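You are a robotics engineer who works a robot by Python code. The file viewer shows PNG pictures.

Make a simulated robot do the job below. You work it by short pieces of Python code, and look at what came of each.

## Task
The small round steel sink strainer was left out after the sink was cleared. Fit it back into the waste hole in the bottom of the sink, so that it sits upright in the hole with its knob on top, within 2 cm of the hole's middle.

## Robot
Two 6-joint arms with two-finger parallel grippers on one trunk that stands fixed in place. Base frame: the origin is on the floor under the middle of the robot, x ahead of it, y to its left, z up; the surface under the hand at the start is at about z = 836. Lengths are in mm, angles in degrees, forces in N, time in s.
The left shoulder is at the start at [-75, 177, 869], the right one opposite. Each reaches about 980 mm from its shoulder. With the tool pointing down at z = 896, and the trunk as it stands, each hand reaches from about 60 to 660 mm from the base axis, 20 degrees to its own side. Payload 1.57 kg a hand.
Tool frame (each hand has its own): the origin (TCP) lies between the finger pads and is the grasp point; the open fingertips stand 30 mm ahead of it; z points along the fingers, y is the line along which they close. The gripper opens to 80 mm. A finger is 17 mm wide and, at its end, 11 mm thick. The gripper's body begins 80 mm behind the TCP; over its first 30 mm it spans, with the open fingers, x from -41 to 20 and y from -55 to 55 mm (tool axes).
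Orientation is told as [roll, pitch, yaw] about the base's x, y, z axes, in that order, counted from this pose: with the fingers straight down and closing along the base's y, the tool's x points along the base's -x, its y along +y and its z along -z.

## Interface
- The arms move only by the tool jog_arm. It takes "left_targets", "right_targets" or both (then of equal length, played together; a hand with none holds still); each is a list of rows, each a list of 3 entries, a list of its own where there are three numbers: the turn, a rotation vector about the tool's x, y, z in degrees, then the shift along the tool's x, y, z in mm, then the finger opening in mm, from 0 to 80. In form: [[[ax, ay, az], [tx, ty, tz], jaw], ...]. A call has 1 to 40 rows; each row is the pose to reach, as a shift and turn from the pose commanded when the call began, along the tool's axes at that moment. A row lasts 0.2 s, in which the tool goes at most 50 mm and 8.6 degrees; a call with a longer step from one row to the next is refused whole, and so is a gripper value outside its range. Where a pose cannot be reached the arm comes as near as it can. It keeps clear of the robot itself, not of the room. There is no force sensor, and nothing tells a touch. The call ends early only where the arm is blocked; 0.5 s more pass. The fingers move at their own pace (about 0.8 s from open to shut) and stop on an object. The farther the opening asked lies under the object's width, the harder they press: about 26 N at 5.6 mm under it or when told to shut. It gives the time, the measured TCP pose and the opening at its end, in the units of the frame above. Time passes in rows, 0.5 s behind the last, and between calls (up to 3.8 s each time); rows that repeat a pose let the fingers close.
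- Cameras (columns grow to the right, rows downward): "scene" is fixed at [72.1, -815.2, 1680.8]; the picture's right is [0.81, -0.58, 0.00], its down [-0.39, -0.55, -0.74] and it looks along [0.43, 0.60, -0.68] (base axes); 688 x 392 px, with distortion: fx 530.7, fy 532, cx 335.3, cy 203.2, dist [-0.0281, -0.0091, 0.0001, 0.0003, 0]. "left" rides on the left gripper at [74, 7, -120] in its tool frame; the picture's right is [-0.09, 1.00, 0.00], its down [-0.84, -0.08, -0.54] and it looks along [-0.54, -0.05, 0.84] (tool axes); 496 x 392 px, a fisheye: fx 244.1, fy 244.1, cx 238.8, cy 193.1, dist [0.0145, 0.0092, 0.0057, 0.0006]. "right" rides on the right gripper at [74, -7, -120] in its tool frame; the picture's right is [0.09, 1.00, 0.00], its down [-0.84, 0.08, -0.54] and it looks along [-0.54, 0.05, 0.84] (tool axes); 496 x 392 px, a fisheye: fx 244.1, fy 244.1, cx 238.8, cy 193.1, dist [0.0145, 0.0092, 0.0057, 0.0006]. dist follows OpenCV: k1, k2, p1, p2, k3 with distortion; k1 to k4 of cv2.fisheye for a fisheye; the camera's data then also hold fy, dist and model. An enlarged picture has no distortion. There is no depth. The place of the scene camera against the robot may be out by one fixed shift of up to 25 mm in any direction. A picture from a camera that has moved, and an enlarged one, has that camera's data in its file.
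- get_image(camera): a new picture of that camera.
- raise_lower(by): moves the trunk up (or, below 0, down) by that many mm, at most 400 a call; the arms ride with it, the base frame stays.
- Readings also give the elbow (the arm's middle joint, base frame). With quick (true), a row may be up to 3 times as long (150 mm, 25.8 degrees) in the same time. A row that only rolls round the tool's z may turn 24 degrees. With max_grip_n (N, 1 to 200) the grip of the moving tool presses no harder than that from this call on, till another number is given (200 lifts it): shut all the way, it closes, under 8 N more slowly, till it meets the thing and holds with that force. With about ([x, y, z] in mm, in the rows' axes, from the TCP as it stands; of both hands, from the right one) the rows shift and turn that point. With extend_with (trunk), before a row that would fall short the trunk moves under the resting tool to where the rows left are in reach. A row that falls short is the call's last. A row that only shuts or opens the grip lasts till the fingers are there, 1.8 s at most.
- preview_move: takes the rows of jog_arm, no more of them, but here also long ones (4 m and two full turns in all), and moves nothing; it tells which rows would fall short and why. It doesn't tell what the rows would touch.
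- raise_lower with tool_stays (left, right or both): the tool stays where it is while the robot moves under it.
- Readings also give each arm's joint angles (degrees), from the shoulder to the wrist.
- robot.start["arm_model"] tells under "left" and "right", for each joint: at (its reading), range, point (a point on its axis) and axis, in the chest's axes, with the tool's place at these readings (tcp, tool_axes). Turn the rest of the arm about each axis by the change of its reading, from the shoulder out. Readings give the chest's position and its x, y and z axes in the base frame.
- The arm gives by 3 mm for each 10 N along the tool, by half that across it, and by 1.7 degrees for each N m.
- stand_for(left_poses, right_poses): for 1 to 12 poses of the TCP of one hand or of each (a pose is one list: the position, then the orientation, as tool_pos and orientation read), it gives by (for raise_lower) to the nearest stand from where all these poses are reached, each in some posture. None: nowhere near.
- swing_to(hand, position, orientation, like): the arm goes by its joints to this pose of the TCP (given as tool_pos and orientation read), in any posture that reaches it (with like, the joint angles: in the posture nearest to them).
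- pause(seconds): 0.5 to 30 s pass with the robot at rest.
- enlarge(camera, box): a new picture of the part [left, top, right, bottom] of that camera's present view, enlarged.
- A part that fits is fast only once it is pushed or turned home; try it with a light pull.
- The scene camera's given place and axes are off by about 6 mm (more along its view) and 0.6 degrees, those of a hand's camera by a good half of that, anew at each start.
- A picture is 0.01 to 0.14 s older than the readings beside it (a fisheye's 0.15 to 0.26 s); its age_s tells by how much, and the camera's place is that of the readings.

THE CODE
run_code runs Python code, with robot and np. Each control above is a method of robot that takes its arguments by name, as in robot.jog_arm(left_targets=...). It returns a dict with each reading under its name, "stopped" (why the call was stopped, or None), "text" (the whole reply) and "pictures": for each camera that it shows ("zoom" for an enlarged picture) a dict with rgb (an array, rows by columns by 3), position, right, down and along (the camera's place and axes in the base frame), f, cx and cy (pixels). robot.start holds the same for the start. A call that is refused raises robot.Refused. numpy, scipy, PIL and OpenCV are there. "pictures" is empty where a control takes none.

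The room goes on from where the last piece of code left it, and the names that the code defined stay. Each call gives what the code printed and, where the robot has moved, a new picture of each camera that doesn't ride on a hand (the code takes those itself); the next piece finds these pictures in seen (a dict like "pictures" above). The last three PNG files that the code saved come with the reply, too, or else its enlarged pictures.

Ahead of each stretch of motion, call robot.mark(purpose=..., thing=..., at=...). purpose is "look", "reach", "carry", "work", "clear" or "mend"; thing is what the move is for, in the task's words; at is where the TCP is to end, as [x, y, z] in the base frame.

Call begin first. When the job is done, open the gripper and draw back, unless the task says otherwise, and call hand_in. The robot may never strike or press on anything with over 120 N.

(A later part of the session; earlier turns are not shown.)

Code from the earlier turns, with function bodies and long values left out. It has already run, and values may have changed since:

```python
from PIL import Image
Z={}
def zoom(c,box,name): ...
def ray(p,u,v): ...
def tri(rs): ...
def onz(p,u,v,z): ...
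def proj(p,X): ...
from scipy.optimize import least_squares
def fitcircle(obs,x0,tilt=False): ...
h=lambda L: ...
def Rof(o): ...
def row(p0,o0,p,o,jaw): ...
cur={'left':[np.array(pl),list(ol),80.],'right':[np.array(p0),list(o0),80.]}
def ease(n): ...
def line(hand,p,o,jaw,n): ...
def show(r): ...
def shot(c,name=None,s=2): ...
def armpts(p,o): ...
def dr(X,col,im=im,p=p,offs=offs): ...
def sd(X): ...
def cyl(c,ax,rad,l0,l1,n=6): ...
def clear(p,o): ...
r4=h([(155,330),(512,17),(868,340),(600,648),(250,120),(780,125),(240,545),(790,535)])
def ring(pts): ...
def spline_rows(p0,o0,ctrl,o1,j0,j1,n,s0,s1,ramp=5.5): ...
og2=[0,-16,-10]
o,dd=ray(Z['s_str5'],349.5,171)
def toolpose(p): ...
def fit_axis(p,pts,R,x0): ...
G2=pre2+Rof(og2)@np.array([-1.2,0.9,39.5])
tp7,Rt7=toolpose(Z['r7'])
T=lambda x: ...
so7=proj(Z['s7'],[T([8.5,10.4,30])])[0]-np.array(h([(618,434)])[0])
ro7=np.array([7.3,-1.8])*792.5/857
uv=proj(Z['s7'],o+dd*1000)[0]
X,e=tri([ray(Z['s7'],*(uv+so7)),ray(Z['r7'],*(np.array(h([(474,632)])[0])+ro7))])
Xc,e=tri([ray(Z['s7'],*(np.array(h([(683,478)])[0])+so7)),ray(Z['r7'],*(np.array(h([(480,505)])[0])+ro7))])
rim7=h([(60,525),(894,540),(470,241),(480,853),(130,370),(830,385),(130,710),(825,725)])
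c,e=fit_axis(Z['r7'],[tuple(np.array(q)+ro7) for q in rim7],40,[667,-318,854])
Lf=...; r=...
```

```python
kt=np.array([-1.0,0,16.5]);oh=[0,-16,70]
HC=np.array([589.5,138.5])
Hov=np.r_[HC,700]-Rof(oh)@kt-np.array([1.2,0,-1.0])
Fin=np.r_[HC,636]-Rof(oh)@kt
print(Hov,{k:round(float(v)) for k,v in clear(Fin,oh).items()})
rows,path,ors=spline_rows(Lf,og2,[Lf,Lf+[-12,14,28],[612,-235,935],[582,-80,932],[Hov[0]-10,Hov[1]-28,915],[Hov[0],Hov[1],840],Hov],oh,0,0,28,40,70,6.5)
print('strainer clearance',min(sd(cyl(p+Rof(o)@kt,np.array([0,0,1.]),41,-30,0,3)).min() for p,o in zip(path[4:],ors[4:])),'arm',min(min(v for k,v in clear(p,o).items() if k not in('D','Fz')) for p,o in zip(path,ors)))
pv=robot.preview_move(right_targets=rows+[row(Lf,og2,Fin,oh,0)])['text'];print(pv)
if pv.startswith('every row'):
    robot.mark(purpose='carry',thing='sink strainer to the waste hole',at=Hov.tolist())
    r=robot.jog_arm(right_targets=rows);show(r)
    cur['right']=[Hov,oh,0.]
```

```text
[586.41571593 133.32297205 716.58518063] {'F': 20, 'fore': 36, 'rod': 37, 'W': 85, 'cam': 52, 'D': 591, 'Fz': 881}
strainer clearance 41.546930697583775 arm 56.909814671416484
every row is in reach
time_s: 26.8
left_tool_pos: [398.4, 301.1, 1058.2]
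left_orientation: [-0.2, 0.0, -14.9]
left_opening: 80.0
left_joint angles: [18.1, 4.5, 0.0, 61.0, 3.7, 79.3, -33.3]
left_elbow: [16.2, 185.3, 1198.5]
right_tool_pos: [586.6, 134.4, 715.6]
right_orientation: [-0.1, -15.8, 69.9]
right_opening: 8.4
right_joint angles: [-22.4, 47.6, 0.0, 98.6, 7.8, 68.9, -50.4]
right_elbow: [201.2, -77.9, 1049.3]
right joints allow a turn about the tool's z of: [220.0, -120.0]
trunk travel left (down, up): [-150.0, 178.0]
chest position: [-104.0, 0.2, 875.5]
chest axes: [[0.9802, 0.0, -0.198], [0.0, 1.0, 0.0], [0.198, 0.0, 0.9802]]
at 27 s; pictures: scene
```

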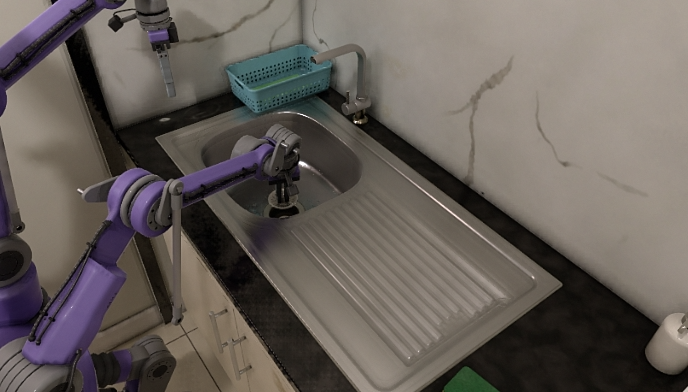

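```python
zoom('right',[160,60,320,230],'r9')
zoom('left',[165,140,245,220],'l9')
for n in ['r9','l9']:
    im=Image.fromarray(Z[n]['rgb']);im.resize((im.width*2,im.height*2),Image.BICUBIC).save(n+'.png')
print(toolpose(Z['r9'])[0])
```

```text
r9 (496, 496, 3) {'position': array([557.3,  33.7, 811.1]), 'right': array([-0.9654,  0.2595, -0.0272]), 'down': array([0.1524, 0.6457, 0.7482]), 'along': array([ 0.2118,  0.7182, -0.6629]), 'f': 631.7, 'cx': 243.9, 'cy': 396.1, 'age_s': 0.196}
l9 (496, 496, 3) {'position': array([ 330. ,  328.3, 1181.3]), 'right': array([ 0.3454,  0.9385, -0.0013]), 'down': array([ 0.7883, -0.2893,  0.5431]), 'along': array([ 0.5093, -0.1887, -0.8397]), 'f': 1449.0, 'cx': 458.4, 'cy': 330.4, 'age_s': 0.184}
[585.60136785 132.45169492 716.91378086]
at 27 s; pictures: r9.png, l9.png
```

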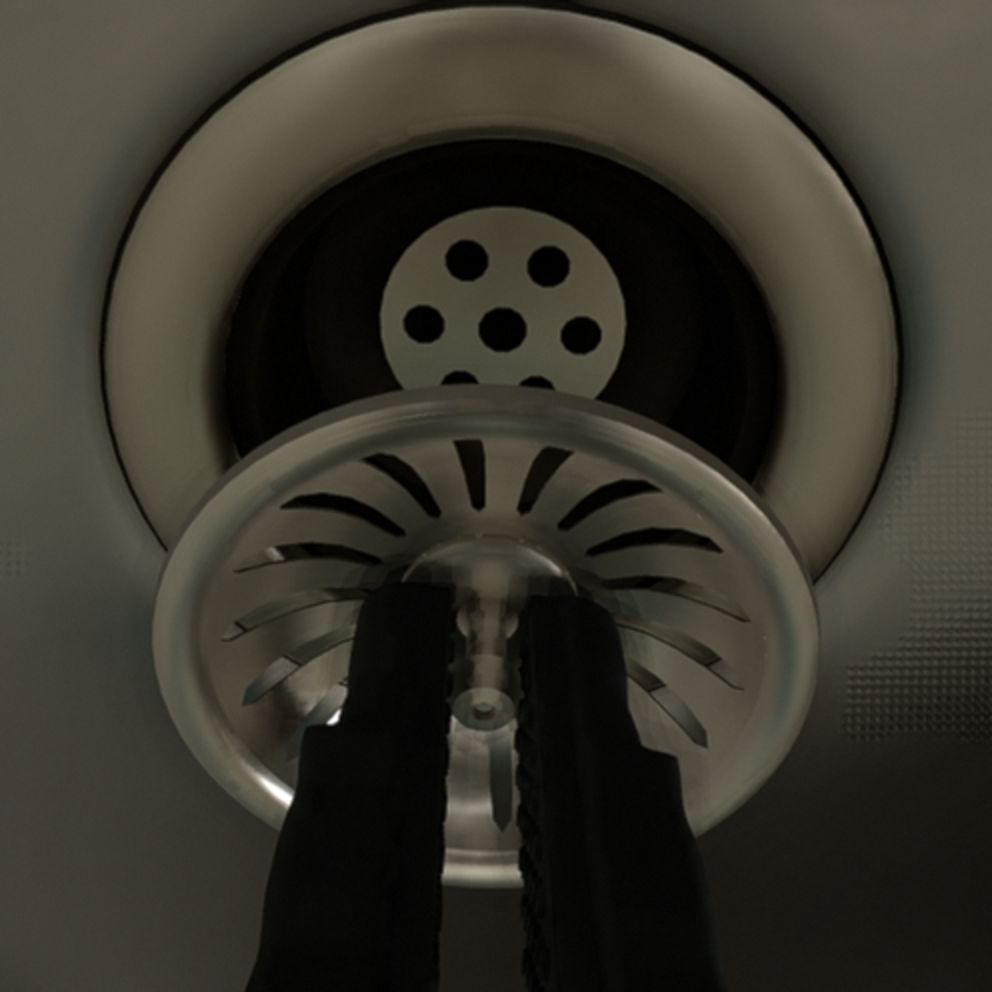

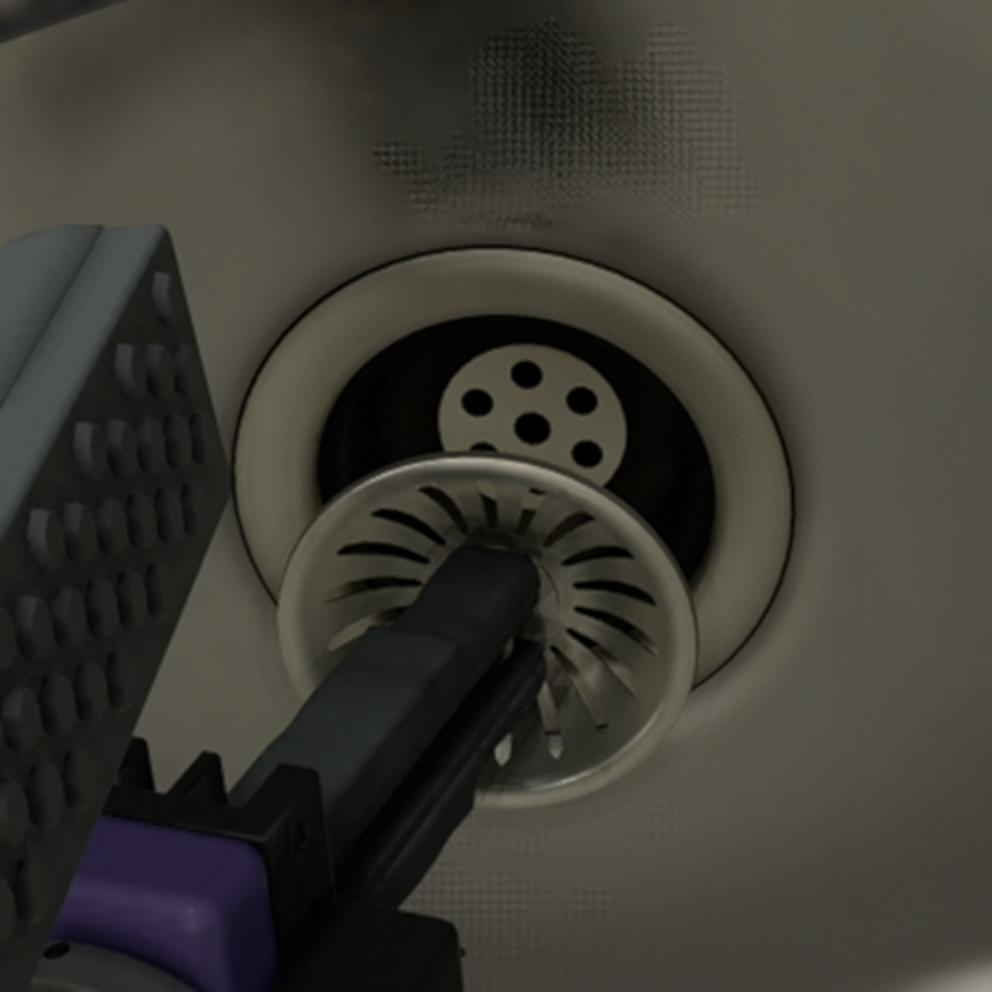

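```python
f_r=h([(102,360),(495,4),(901,360),(816,581),(165,549),(200,120),(800,122)])
f_l=h([(233,470),(490,246),(794,505),(695,688),(278,603),(310,310),(700,328)])
s_r=h([(153,640),(820,650),(485,402),(480,887),(220,495),(760,510),(230,795),(750,797)])
s_l=h([(277,620),(470,456),(699,650),(520,806),(335,503),(625,510),(650,755)])
fl,e=fitcircle([(Z['r9'],f_r),(Z['l9'],f_l)],[589,138,640,59]);print('flange',fl,e)
st,e=fitcircle([(Z['r9'],s_r),(Z['l9'],s_l)],[589,138,697,40],True);print('strainer',st,e)
g,e=tri([ray(Z['r9'],251,164.5),ray(Z['l9'],266,214)]);print('grid',g,e)
# rings inside the hole, from the clear close view taken earlier
p=Z['r_4'];c4,e=fit_axis(p,r4,fl[3],[589,138,640]);print(c4,e)
def ring(pts):
    def res(x): return [np.linalg.norm(onz(p,u,v,x[1])[:2]-c4[:2])-x[0] for u,v in h(pts)]
    s=least_squares(res,[40,630]);return (s.x-[0,c4[2]]).round(1),np.std(s.fun).round(2)
print('lip',ring([(510,138),(262,360),(762,370),(510,575)]))
print('ledge inner',ring([(510,549),(290,370),(735,380),(380,505),(640,510)]))
print('floor outer',ring([(512,464),(333,300),(692,305),(400,420),(625,425)]))
print('grid',ring([(513,192),(401,298),(625,300),(512,404)]))
im=(255*(Z['r_4']['rgb']/255.)**0.45).astype(np.uint8);Image.fromarray(im).resize((992,992),Image.BICUBIC).save('g.png')
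```

```text
flange [589.363 139.512 641.275  59.873] 0.6
strainer [5.90253e+02 1.40767e+02 6.95034e+02 4.15580e+01 1.20000e-02 8.00000e-03] 0.36
grid [589.52453706 139.50208392 606.93350139] [0.7, 0.7]
[589.15530826 138.49989964 639.02758655] 0.21037919792872894
lip (array([42.8, -6.1]), np.float64(0.68))
ledge inner (array([ 39.8, -11.9]), np.float64(0.5))
floor outer (array([ 33.7, -32. ]), np.float64(0.44))
grid (array([ 21.3, -34.2]), np.float64(0.15))
at 27 s; pictures: g.png
```

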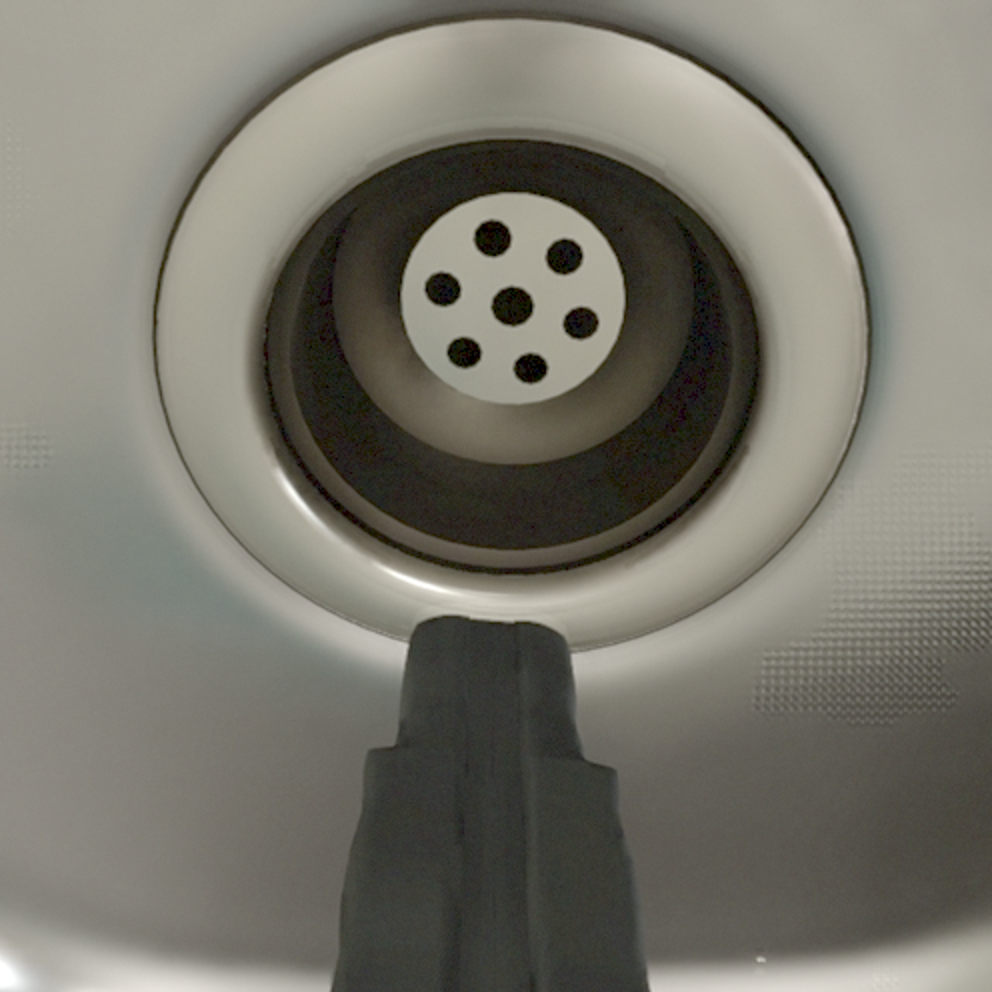

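```python
Fin=Hov+np.array([-0.9,-1.3,-60])
rows=[row(Hov,oh,Hov+np.array([-0.9*a,-1.3*a,-z]),oh,0) for a,z in [(.3,5),(.7,16),(1,29),(1,40),(1,48),(1,54),(1,58),(1,60)]]
print({k:round(float(v)) for k,v in clear(Fin,oh).items()})
robot.mark(purpose='carry',thing='sink strainer: seat it in the waste hole',at=Fin.tolist())
r=robot.jog_arm(right_targets=rows);show(r)
cur['right']=[Fin,oh,0.]
```

```text
{'F': 23, 'fore': 40, 'rod': 41, 'W': 84, 'cam': 51, 'D': 589, 'Fz': 886}
time_s: 28.5
left_tool_pos: [398.3, 301.0, 1058.4]
left_orientation: [-0.2, 0.0, -14.9]
left_opening: 80.0
left_joint angles: [18.1, 4.5, 0.0, 61.0, 3.7, 79.3, -33.3]
left_elbow: [16.2, 185.3, 1198.5]
right_tool_pos: [585.6, 131.4, 657.4]
right_orientation: [-0.1, -15.8, 69.9]
right_opening: 8.4
right_joint angles: [-21.9, 52.0, 0.0, 105.4, 8.1, 68.9, -51.0]
right_elbow: [210.4, -77.4, 1027.4]
right joints allow a turn about the tool's z of: [220.0, -120.0]
trunk travel left (down, up): [-150.0, 178.0]
chest position: [-104.1, 0.1, 875.5]
chest axes: [[0.9802, 0.0, -0.1978], [0.0, 1.0, 0.0001], [0.1978, -0.0001, 0.9802]]
at 29 s; pictures: scene
```

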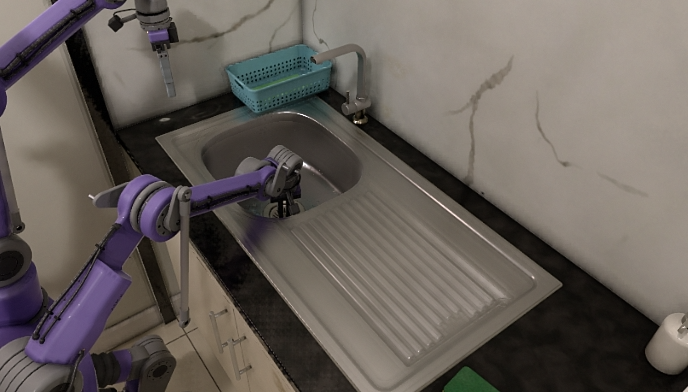

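```python
zoom('right',[150,70,330,230],'r10')
zoom('left',[165,140,245,220],'l10')
for n in ['r10','l10']:
    im=Image.fromarray((255*(Z[n]['rgb']/255.)**0.7).astype(np.uint8));im.resize((im.width*2,im.height*2),Image.BICUBIC).save(n+'.png')
print(toolpose(Z['r10'])[0])
```

```text
r10 (496, 496, 3) {'position': array([556.6,  31.1, 752.9]), 'right': array([-0.9656,  0.2586, -0.0269]), 'down': array([0.1517, 0.6441, 0.7497]), 'along': array([ 0.2113,  0.7198, -0.6612]), 'f': 588.1, 'cx': 244.2, 'cy': 370.7, 'age_s': 0.207}
l10 (496, 496, 3) {'position': array([ 329.8,  328.2, 1181.4]), 'right': array([ 0.3453,  0.9385, -0.0012]), 'down': array([ 0.7882, -0.2893,  0.5432]), 'along': array([ 0.5094, -0.1886, -0.8396]), 'f': 1449.0, 'cx': 458.4, 'cy': 330.4, 'age_s': 0.162}
[584.83320225 130.07768714 658.94732197]
at 29 s; pictures: r10.png, l10.png
```

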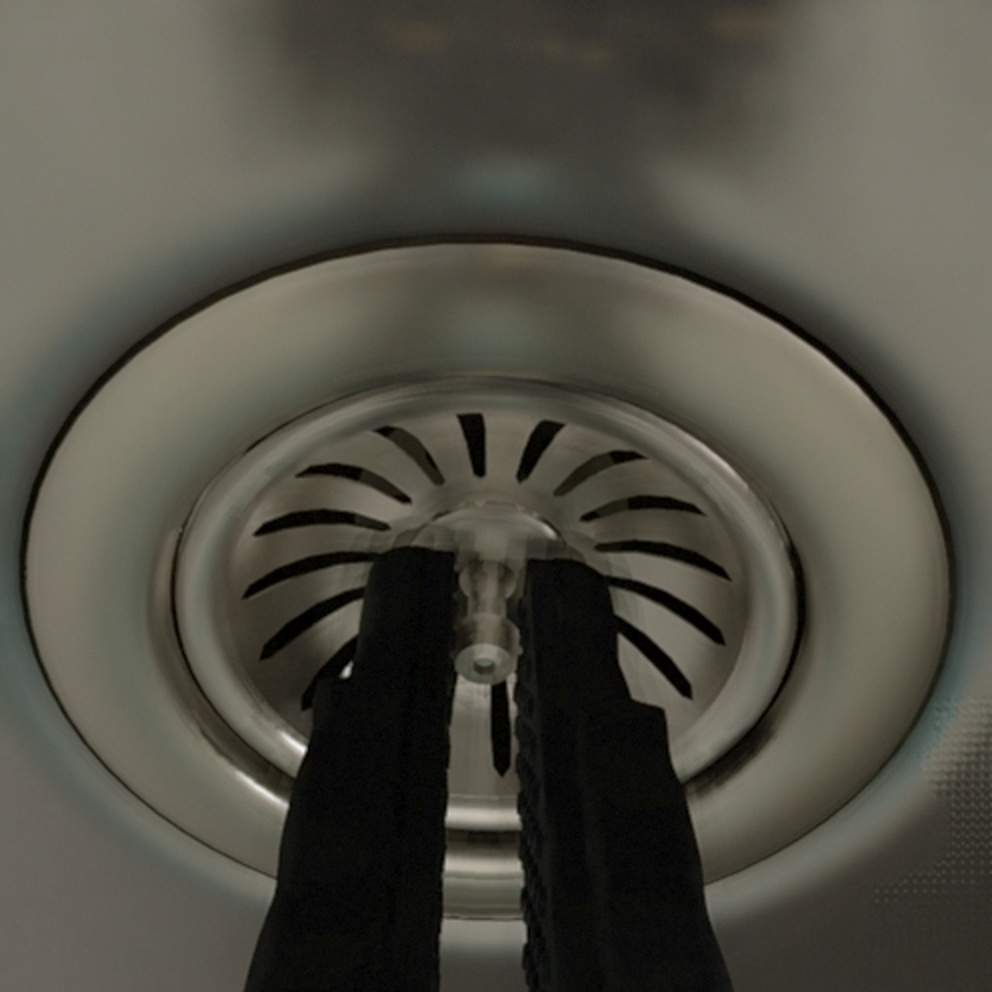

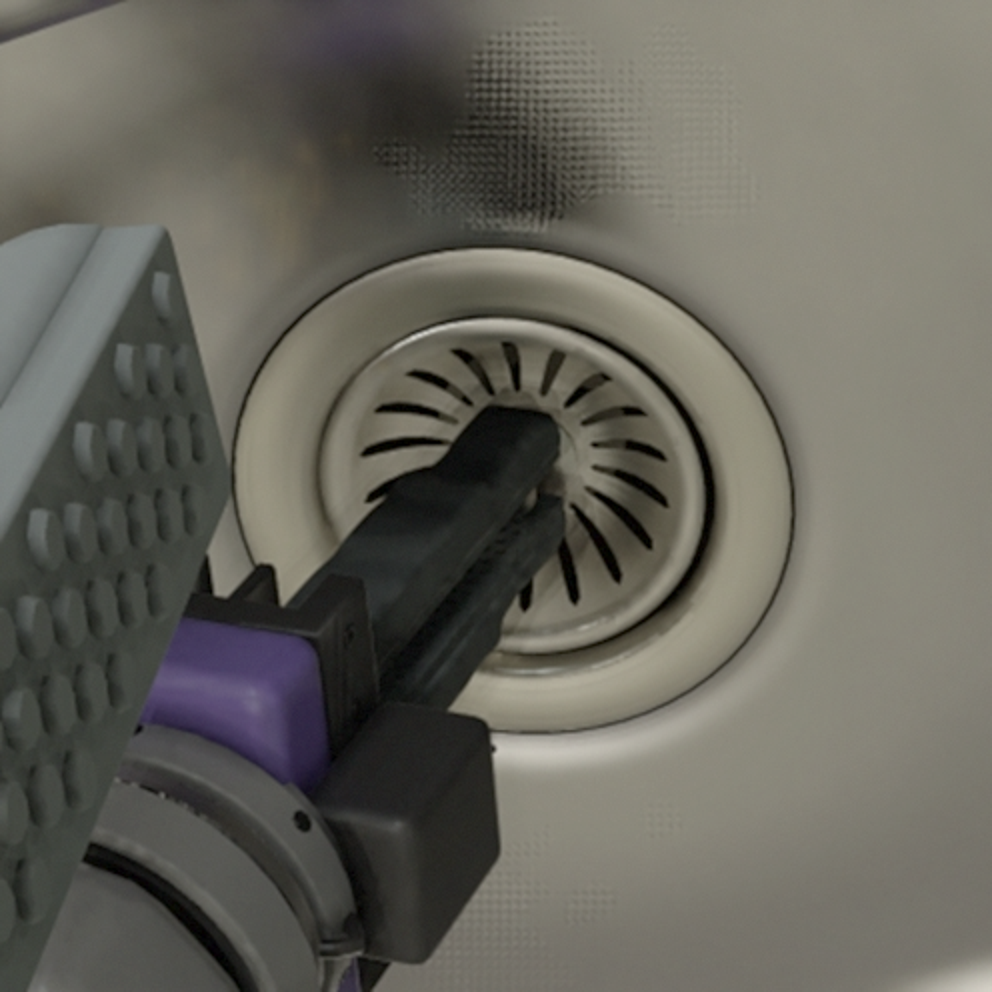

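```python
End=np.array([555,105,930.]);oe=[0,-16,55]
rows,path,ors=spline_rows(Fin,oh,[Fin,Fin+[0,0,70],Fin+[-3,-3,180],End],oe,18,60,11,90,0,3.5)
print(min(min(v for k,v in clear(p,o).items() if k not in('D','Fz')) for p,o in zip(path,ors)),robot.preview_move(right_targets=rows)['text'])
robot.mark(purpose='clear',thing='sink strainer: let go and draw back',at=End.tolist())
r=robot.jog_arm(right_targets=[[[0,0,0],[0,0,0],18]]);print(r['right_opening'],r['right_tool_pos'])
if r['right_opening']>14:
    r=robot.jog_arm(right_targets=rows);show(r)
    cur['right']=[End,oe,60.]
```

```text
29.98423873063255 every row is in reach
18.6 [585.6, 131.7, 655.7]
time_s: 32.1
left_tool_pos: [398.4, 301.1, 1058.3]
left_orientation: [-0.2, 0.0, -14.9]
left_opening: 80.0
left_joint angles: [18.1, 4.5, 0.0, 61.0, 3.7, 79.3, -33.3]
left_elbow: [16.2, 185.3, 1198.5]
right_tool_pos: [555.1, 103.9, 930.8]
right_orientation: [-0.1, -15.9, 55.1]
right_opening: 60.1
right_joint angles: [-23.6, 30.4, 0.0, 73.5, 4.2, 66.0, -33.7]
right_elbow: [138.1, -109.5, 1131.2]
right joints allow a turn about the tool's z of: [200.0, -130.0]
trunk travel left (down, up): [-150.0, 178.0]
chest position: [-104.0, 0.2, 875.5]
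chest axes: [[0.9802, 0.0, -0.198], [0.0, 1.0, 0.0], [0.198, 0.0, 0.9802]]
at 32 s; pictures: scene
```

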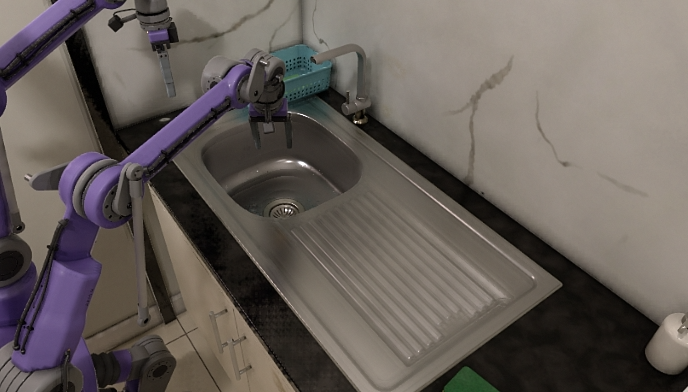

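```python
pr=robot.get_image(camera='right')['pictures']['right'];u,v=proj(pr,[589,139,640])[0];print(u,v)
zoom('right',[int(u-55),max(0,int(v-50)),int(u+55),int(v+55)],'r11')
zoom('left',[165,140,245,220],'l11')
for n in ['r11','l11']:
    im=Image.fromarray((255*(Z[n]['rgb']/255.)**0.7).astype(np.uint8));im.resize((im.width*2,im.height*2),Image.BICUBIC).save(n+'.png')
```

```text
237.03626777726507 76.69399738009169
r11 (496, 496, 3) {'position': array([ 501.8,   13.4, 1027.1]), 'right': array([-0.867 ,  0.4976, -0.0264]), 'down': array([0.3114, 0.5824, 0.7509]), 'along': array([ 0.389 ,  0.6428, -0.6599]), 'f': 881.1, 'cx': 256.0, 'cy': 724.7, 'age_s': 0.196}
l11 (496, 496, 3) {'position': array([ 330. ,  328.3, 1181.3]), 'right': array([ 0.3453,  0.9385, -0.0014]), 'down': array([ 0.7883, -0.2892,  0.5431]), 'along': array([ 0.5093, -0.1887, -0.8397]), 'f': 1449.0, 'cx': 458.4, 'cy': 330.4, 'age_s': 0.184}
at 32 s; pictures: r11.png, l11.png
```

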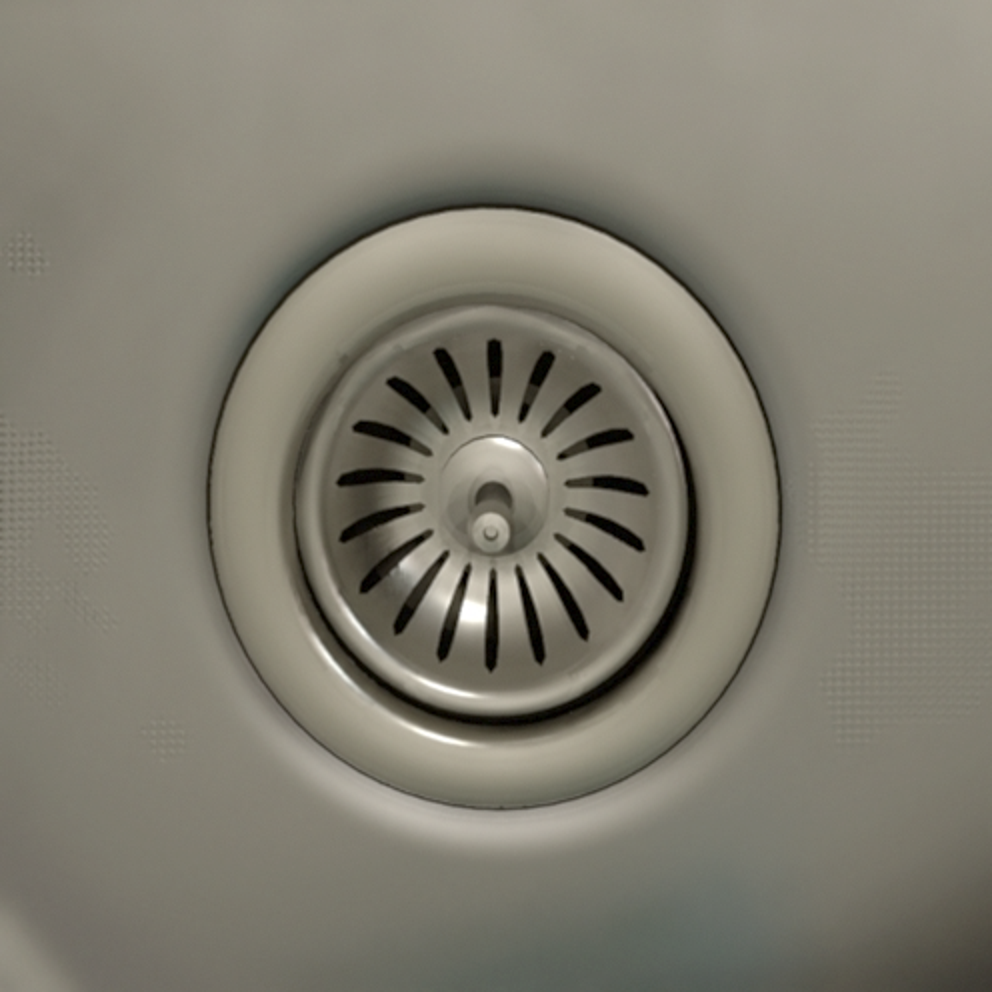

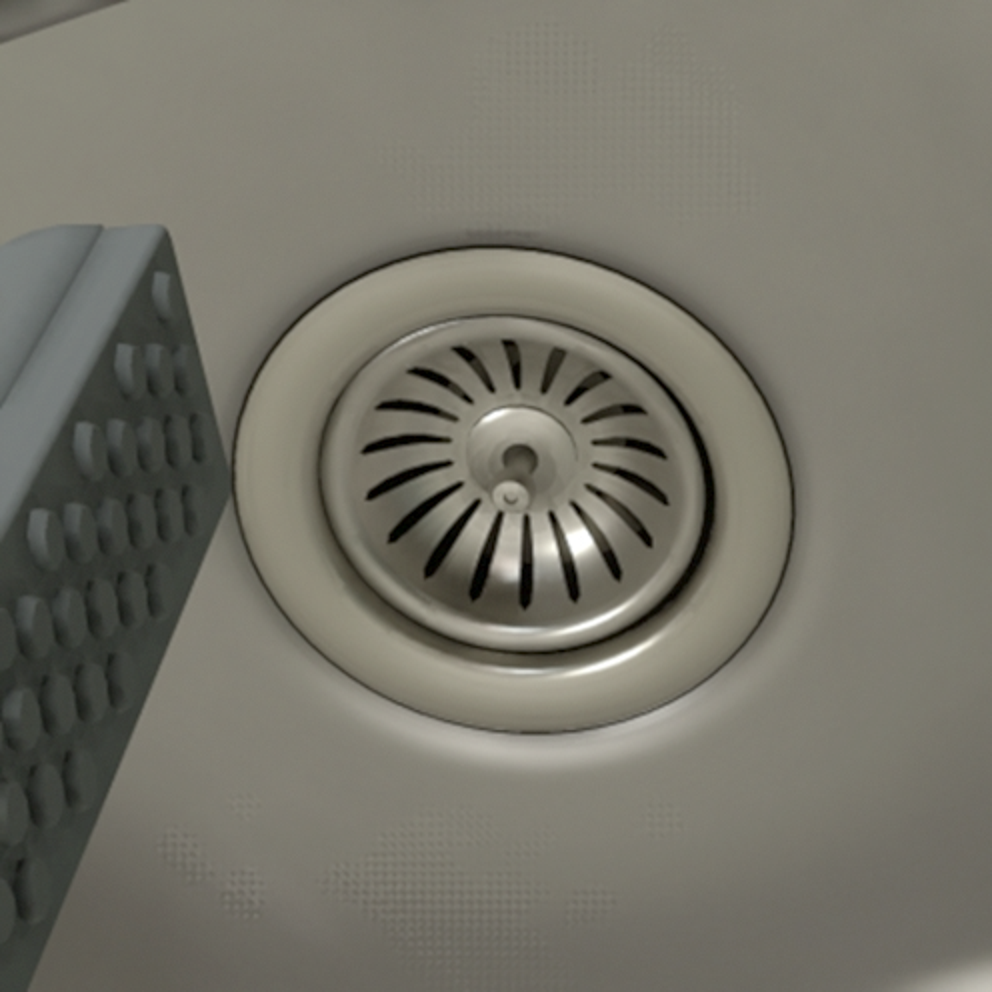

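```python
f_r=h([(208,500),(495,206),(781,510),(497,808),(292,295),(700,298),(290,716),(700,718)])
f_l=h([(233,470),(490,246),(794,505),(545,733),(695,688),(278,603),(310,310),(700,328)])
s_r=h([(300,505),(495,305),(686,512),(493,716),(358,365),(630,368),(357,655),(630,657)])
s_l=h([(324,470),(495,316),(703,495),(535,650),(380,360),(640,365),(655,605),(385,592)])
fl,e=fitcircle([(Z['r11'],f_r),(Z['l11'],f_l)],[589,138,640,59]);print('flange',fl,e)
st,e=fitcircle([(Z['r11'],s_r),(Z['l11'],s_l)],[589,138,635,40],True);print('strainer',st,e)
print('offset mm',np.linalg.norm(st[:2]-fl[:2]),'rim below flange',fl[2]-st[2],'tilt deg',np.degrees(np.hypot(st[4],st[5])))
```

```text
flange [590.47  138.908 639.272  59.824] 0.49
strainer [ 5.90557e+02  1.38308e+02  6.32282e+02  4.09650e+01 -2.50000e-02
 -0.00000e+00] 0.39
offset mm 0.6062746902188737 rim below flange 6.990000000000009 tilt deg 1.4323944878270582
at 32 s; pictures: none, as the robot has not moved
```

Request:
hand_in()

```text
Handed in.
```

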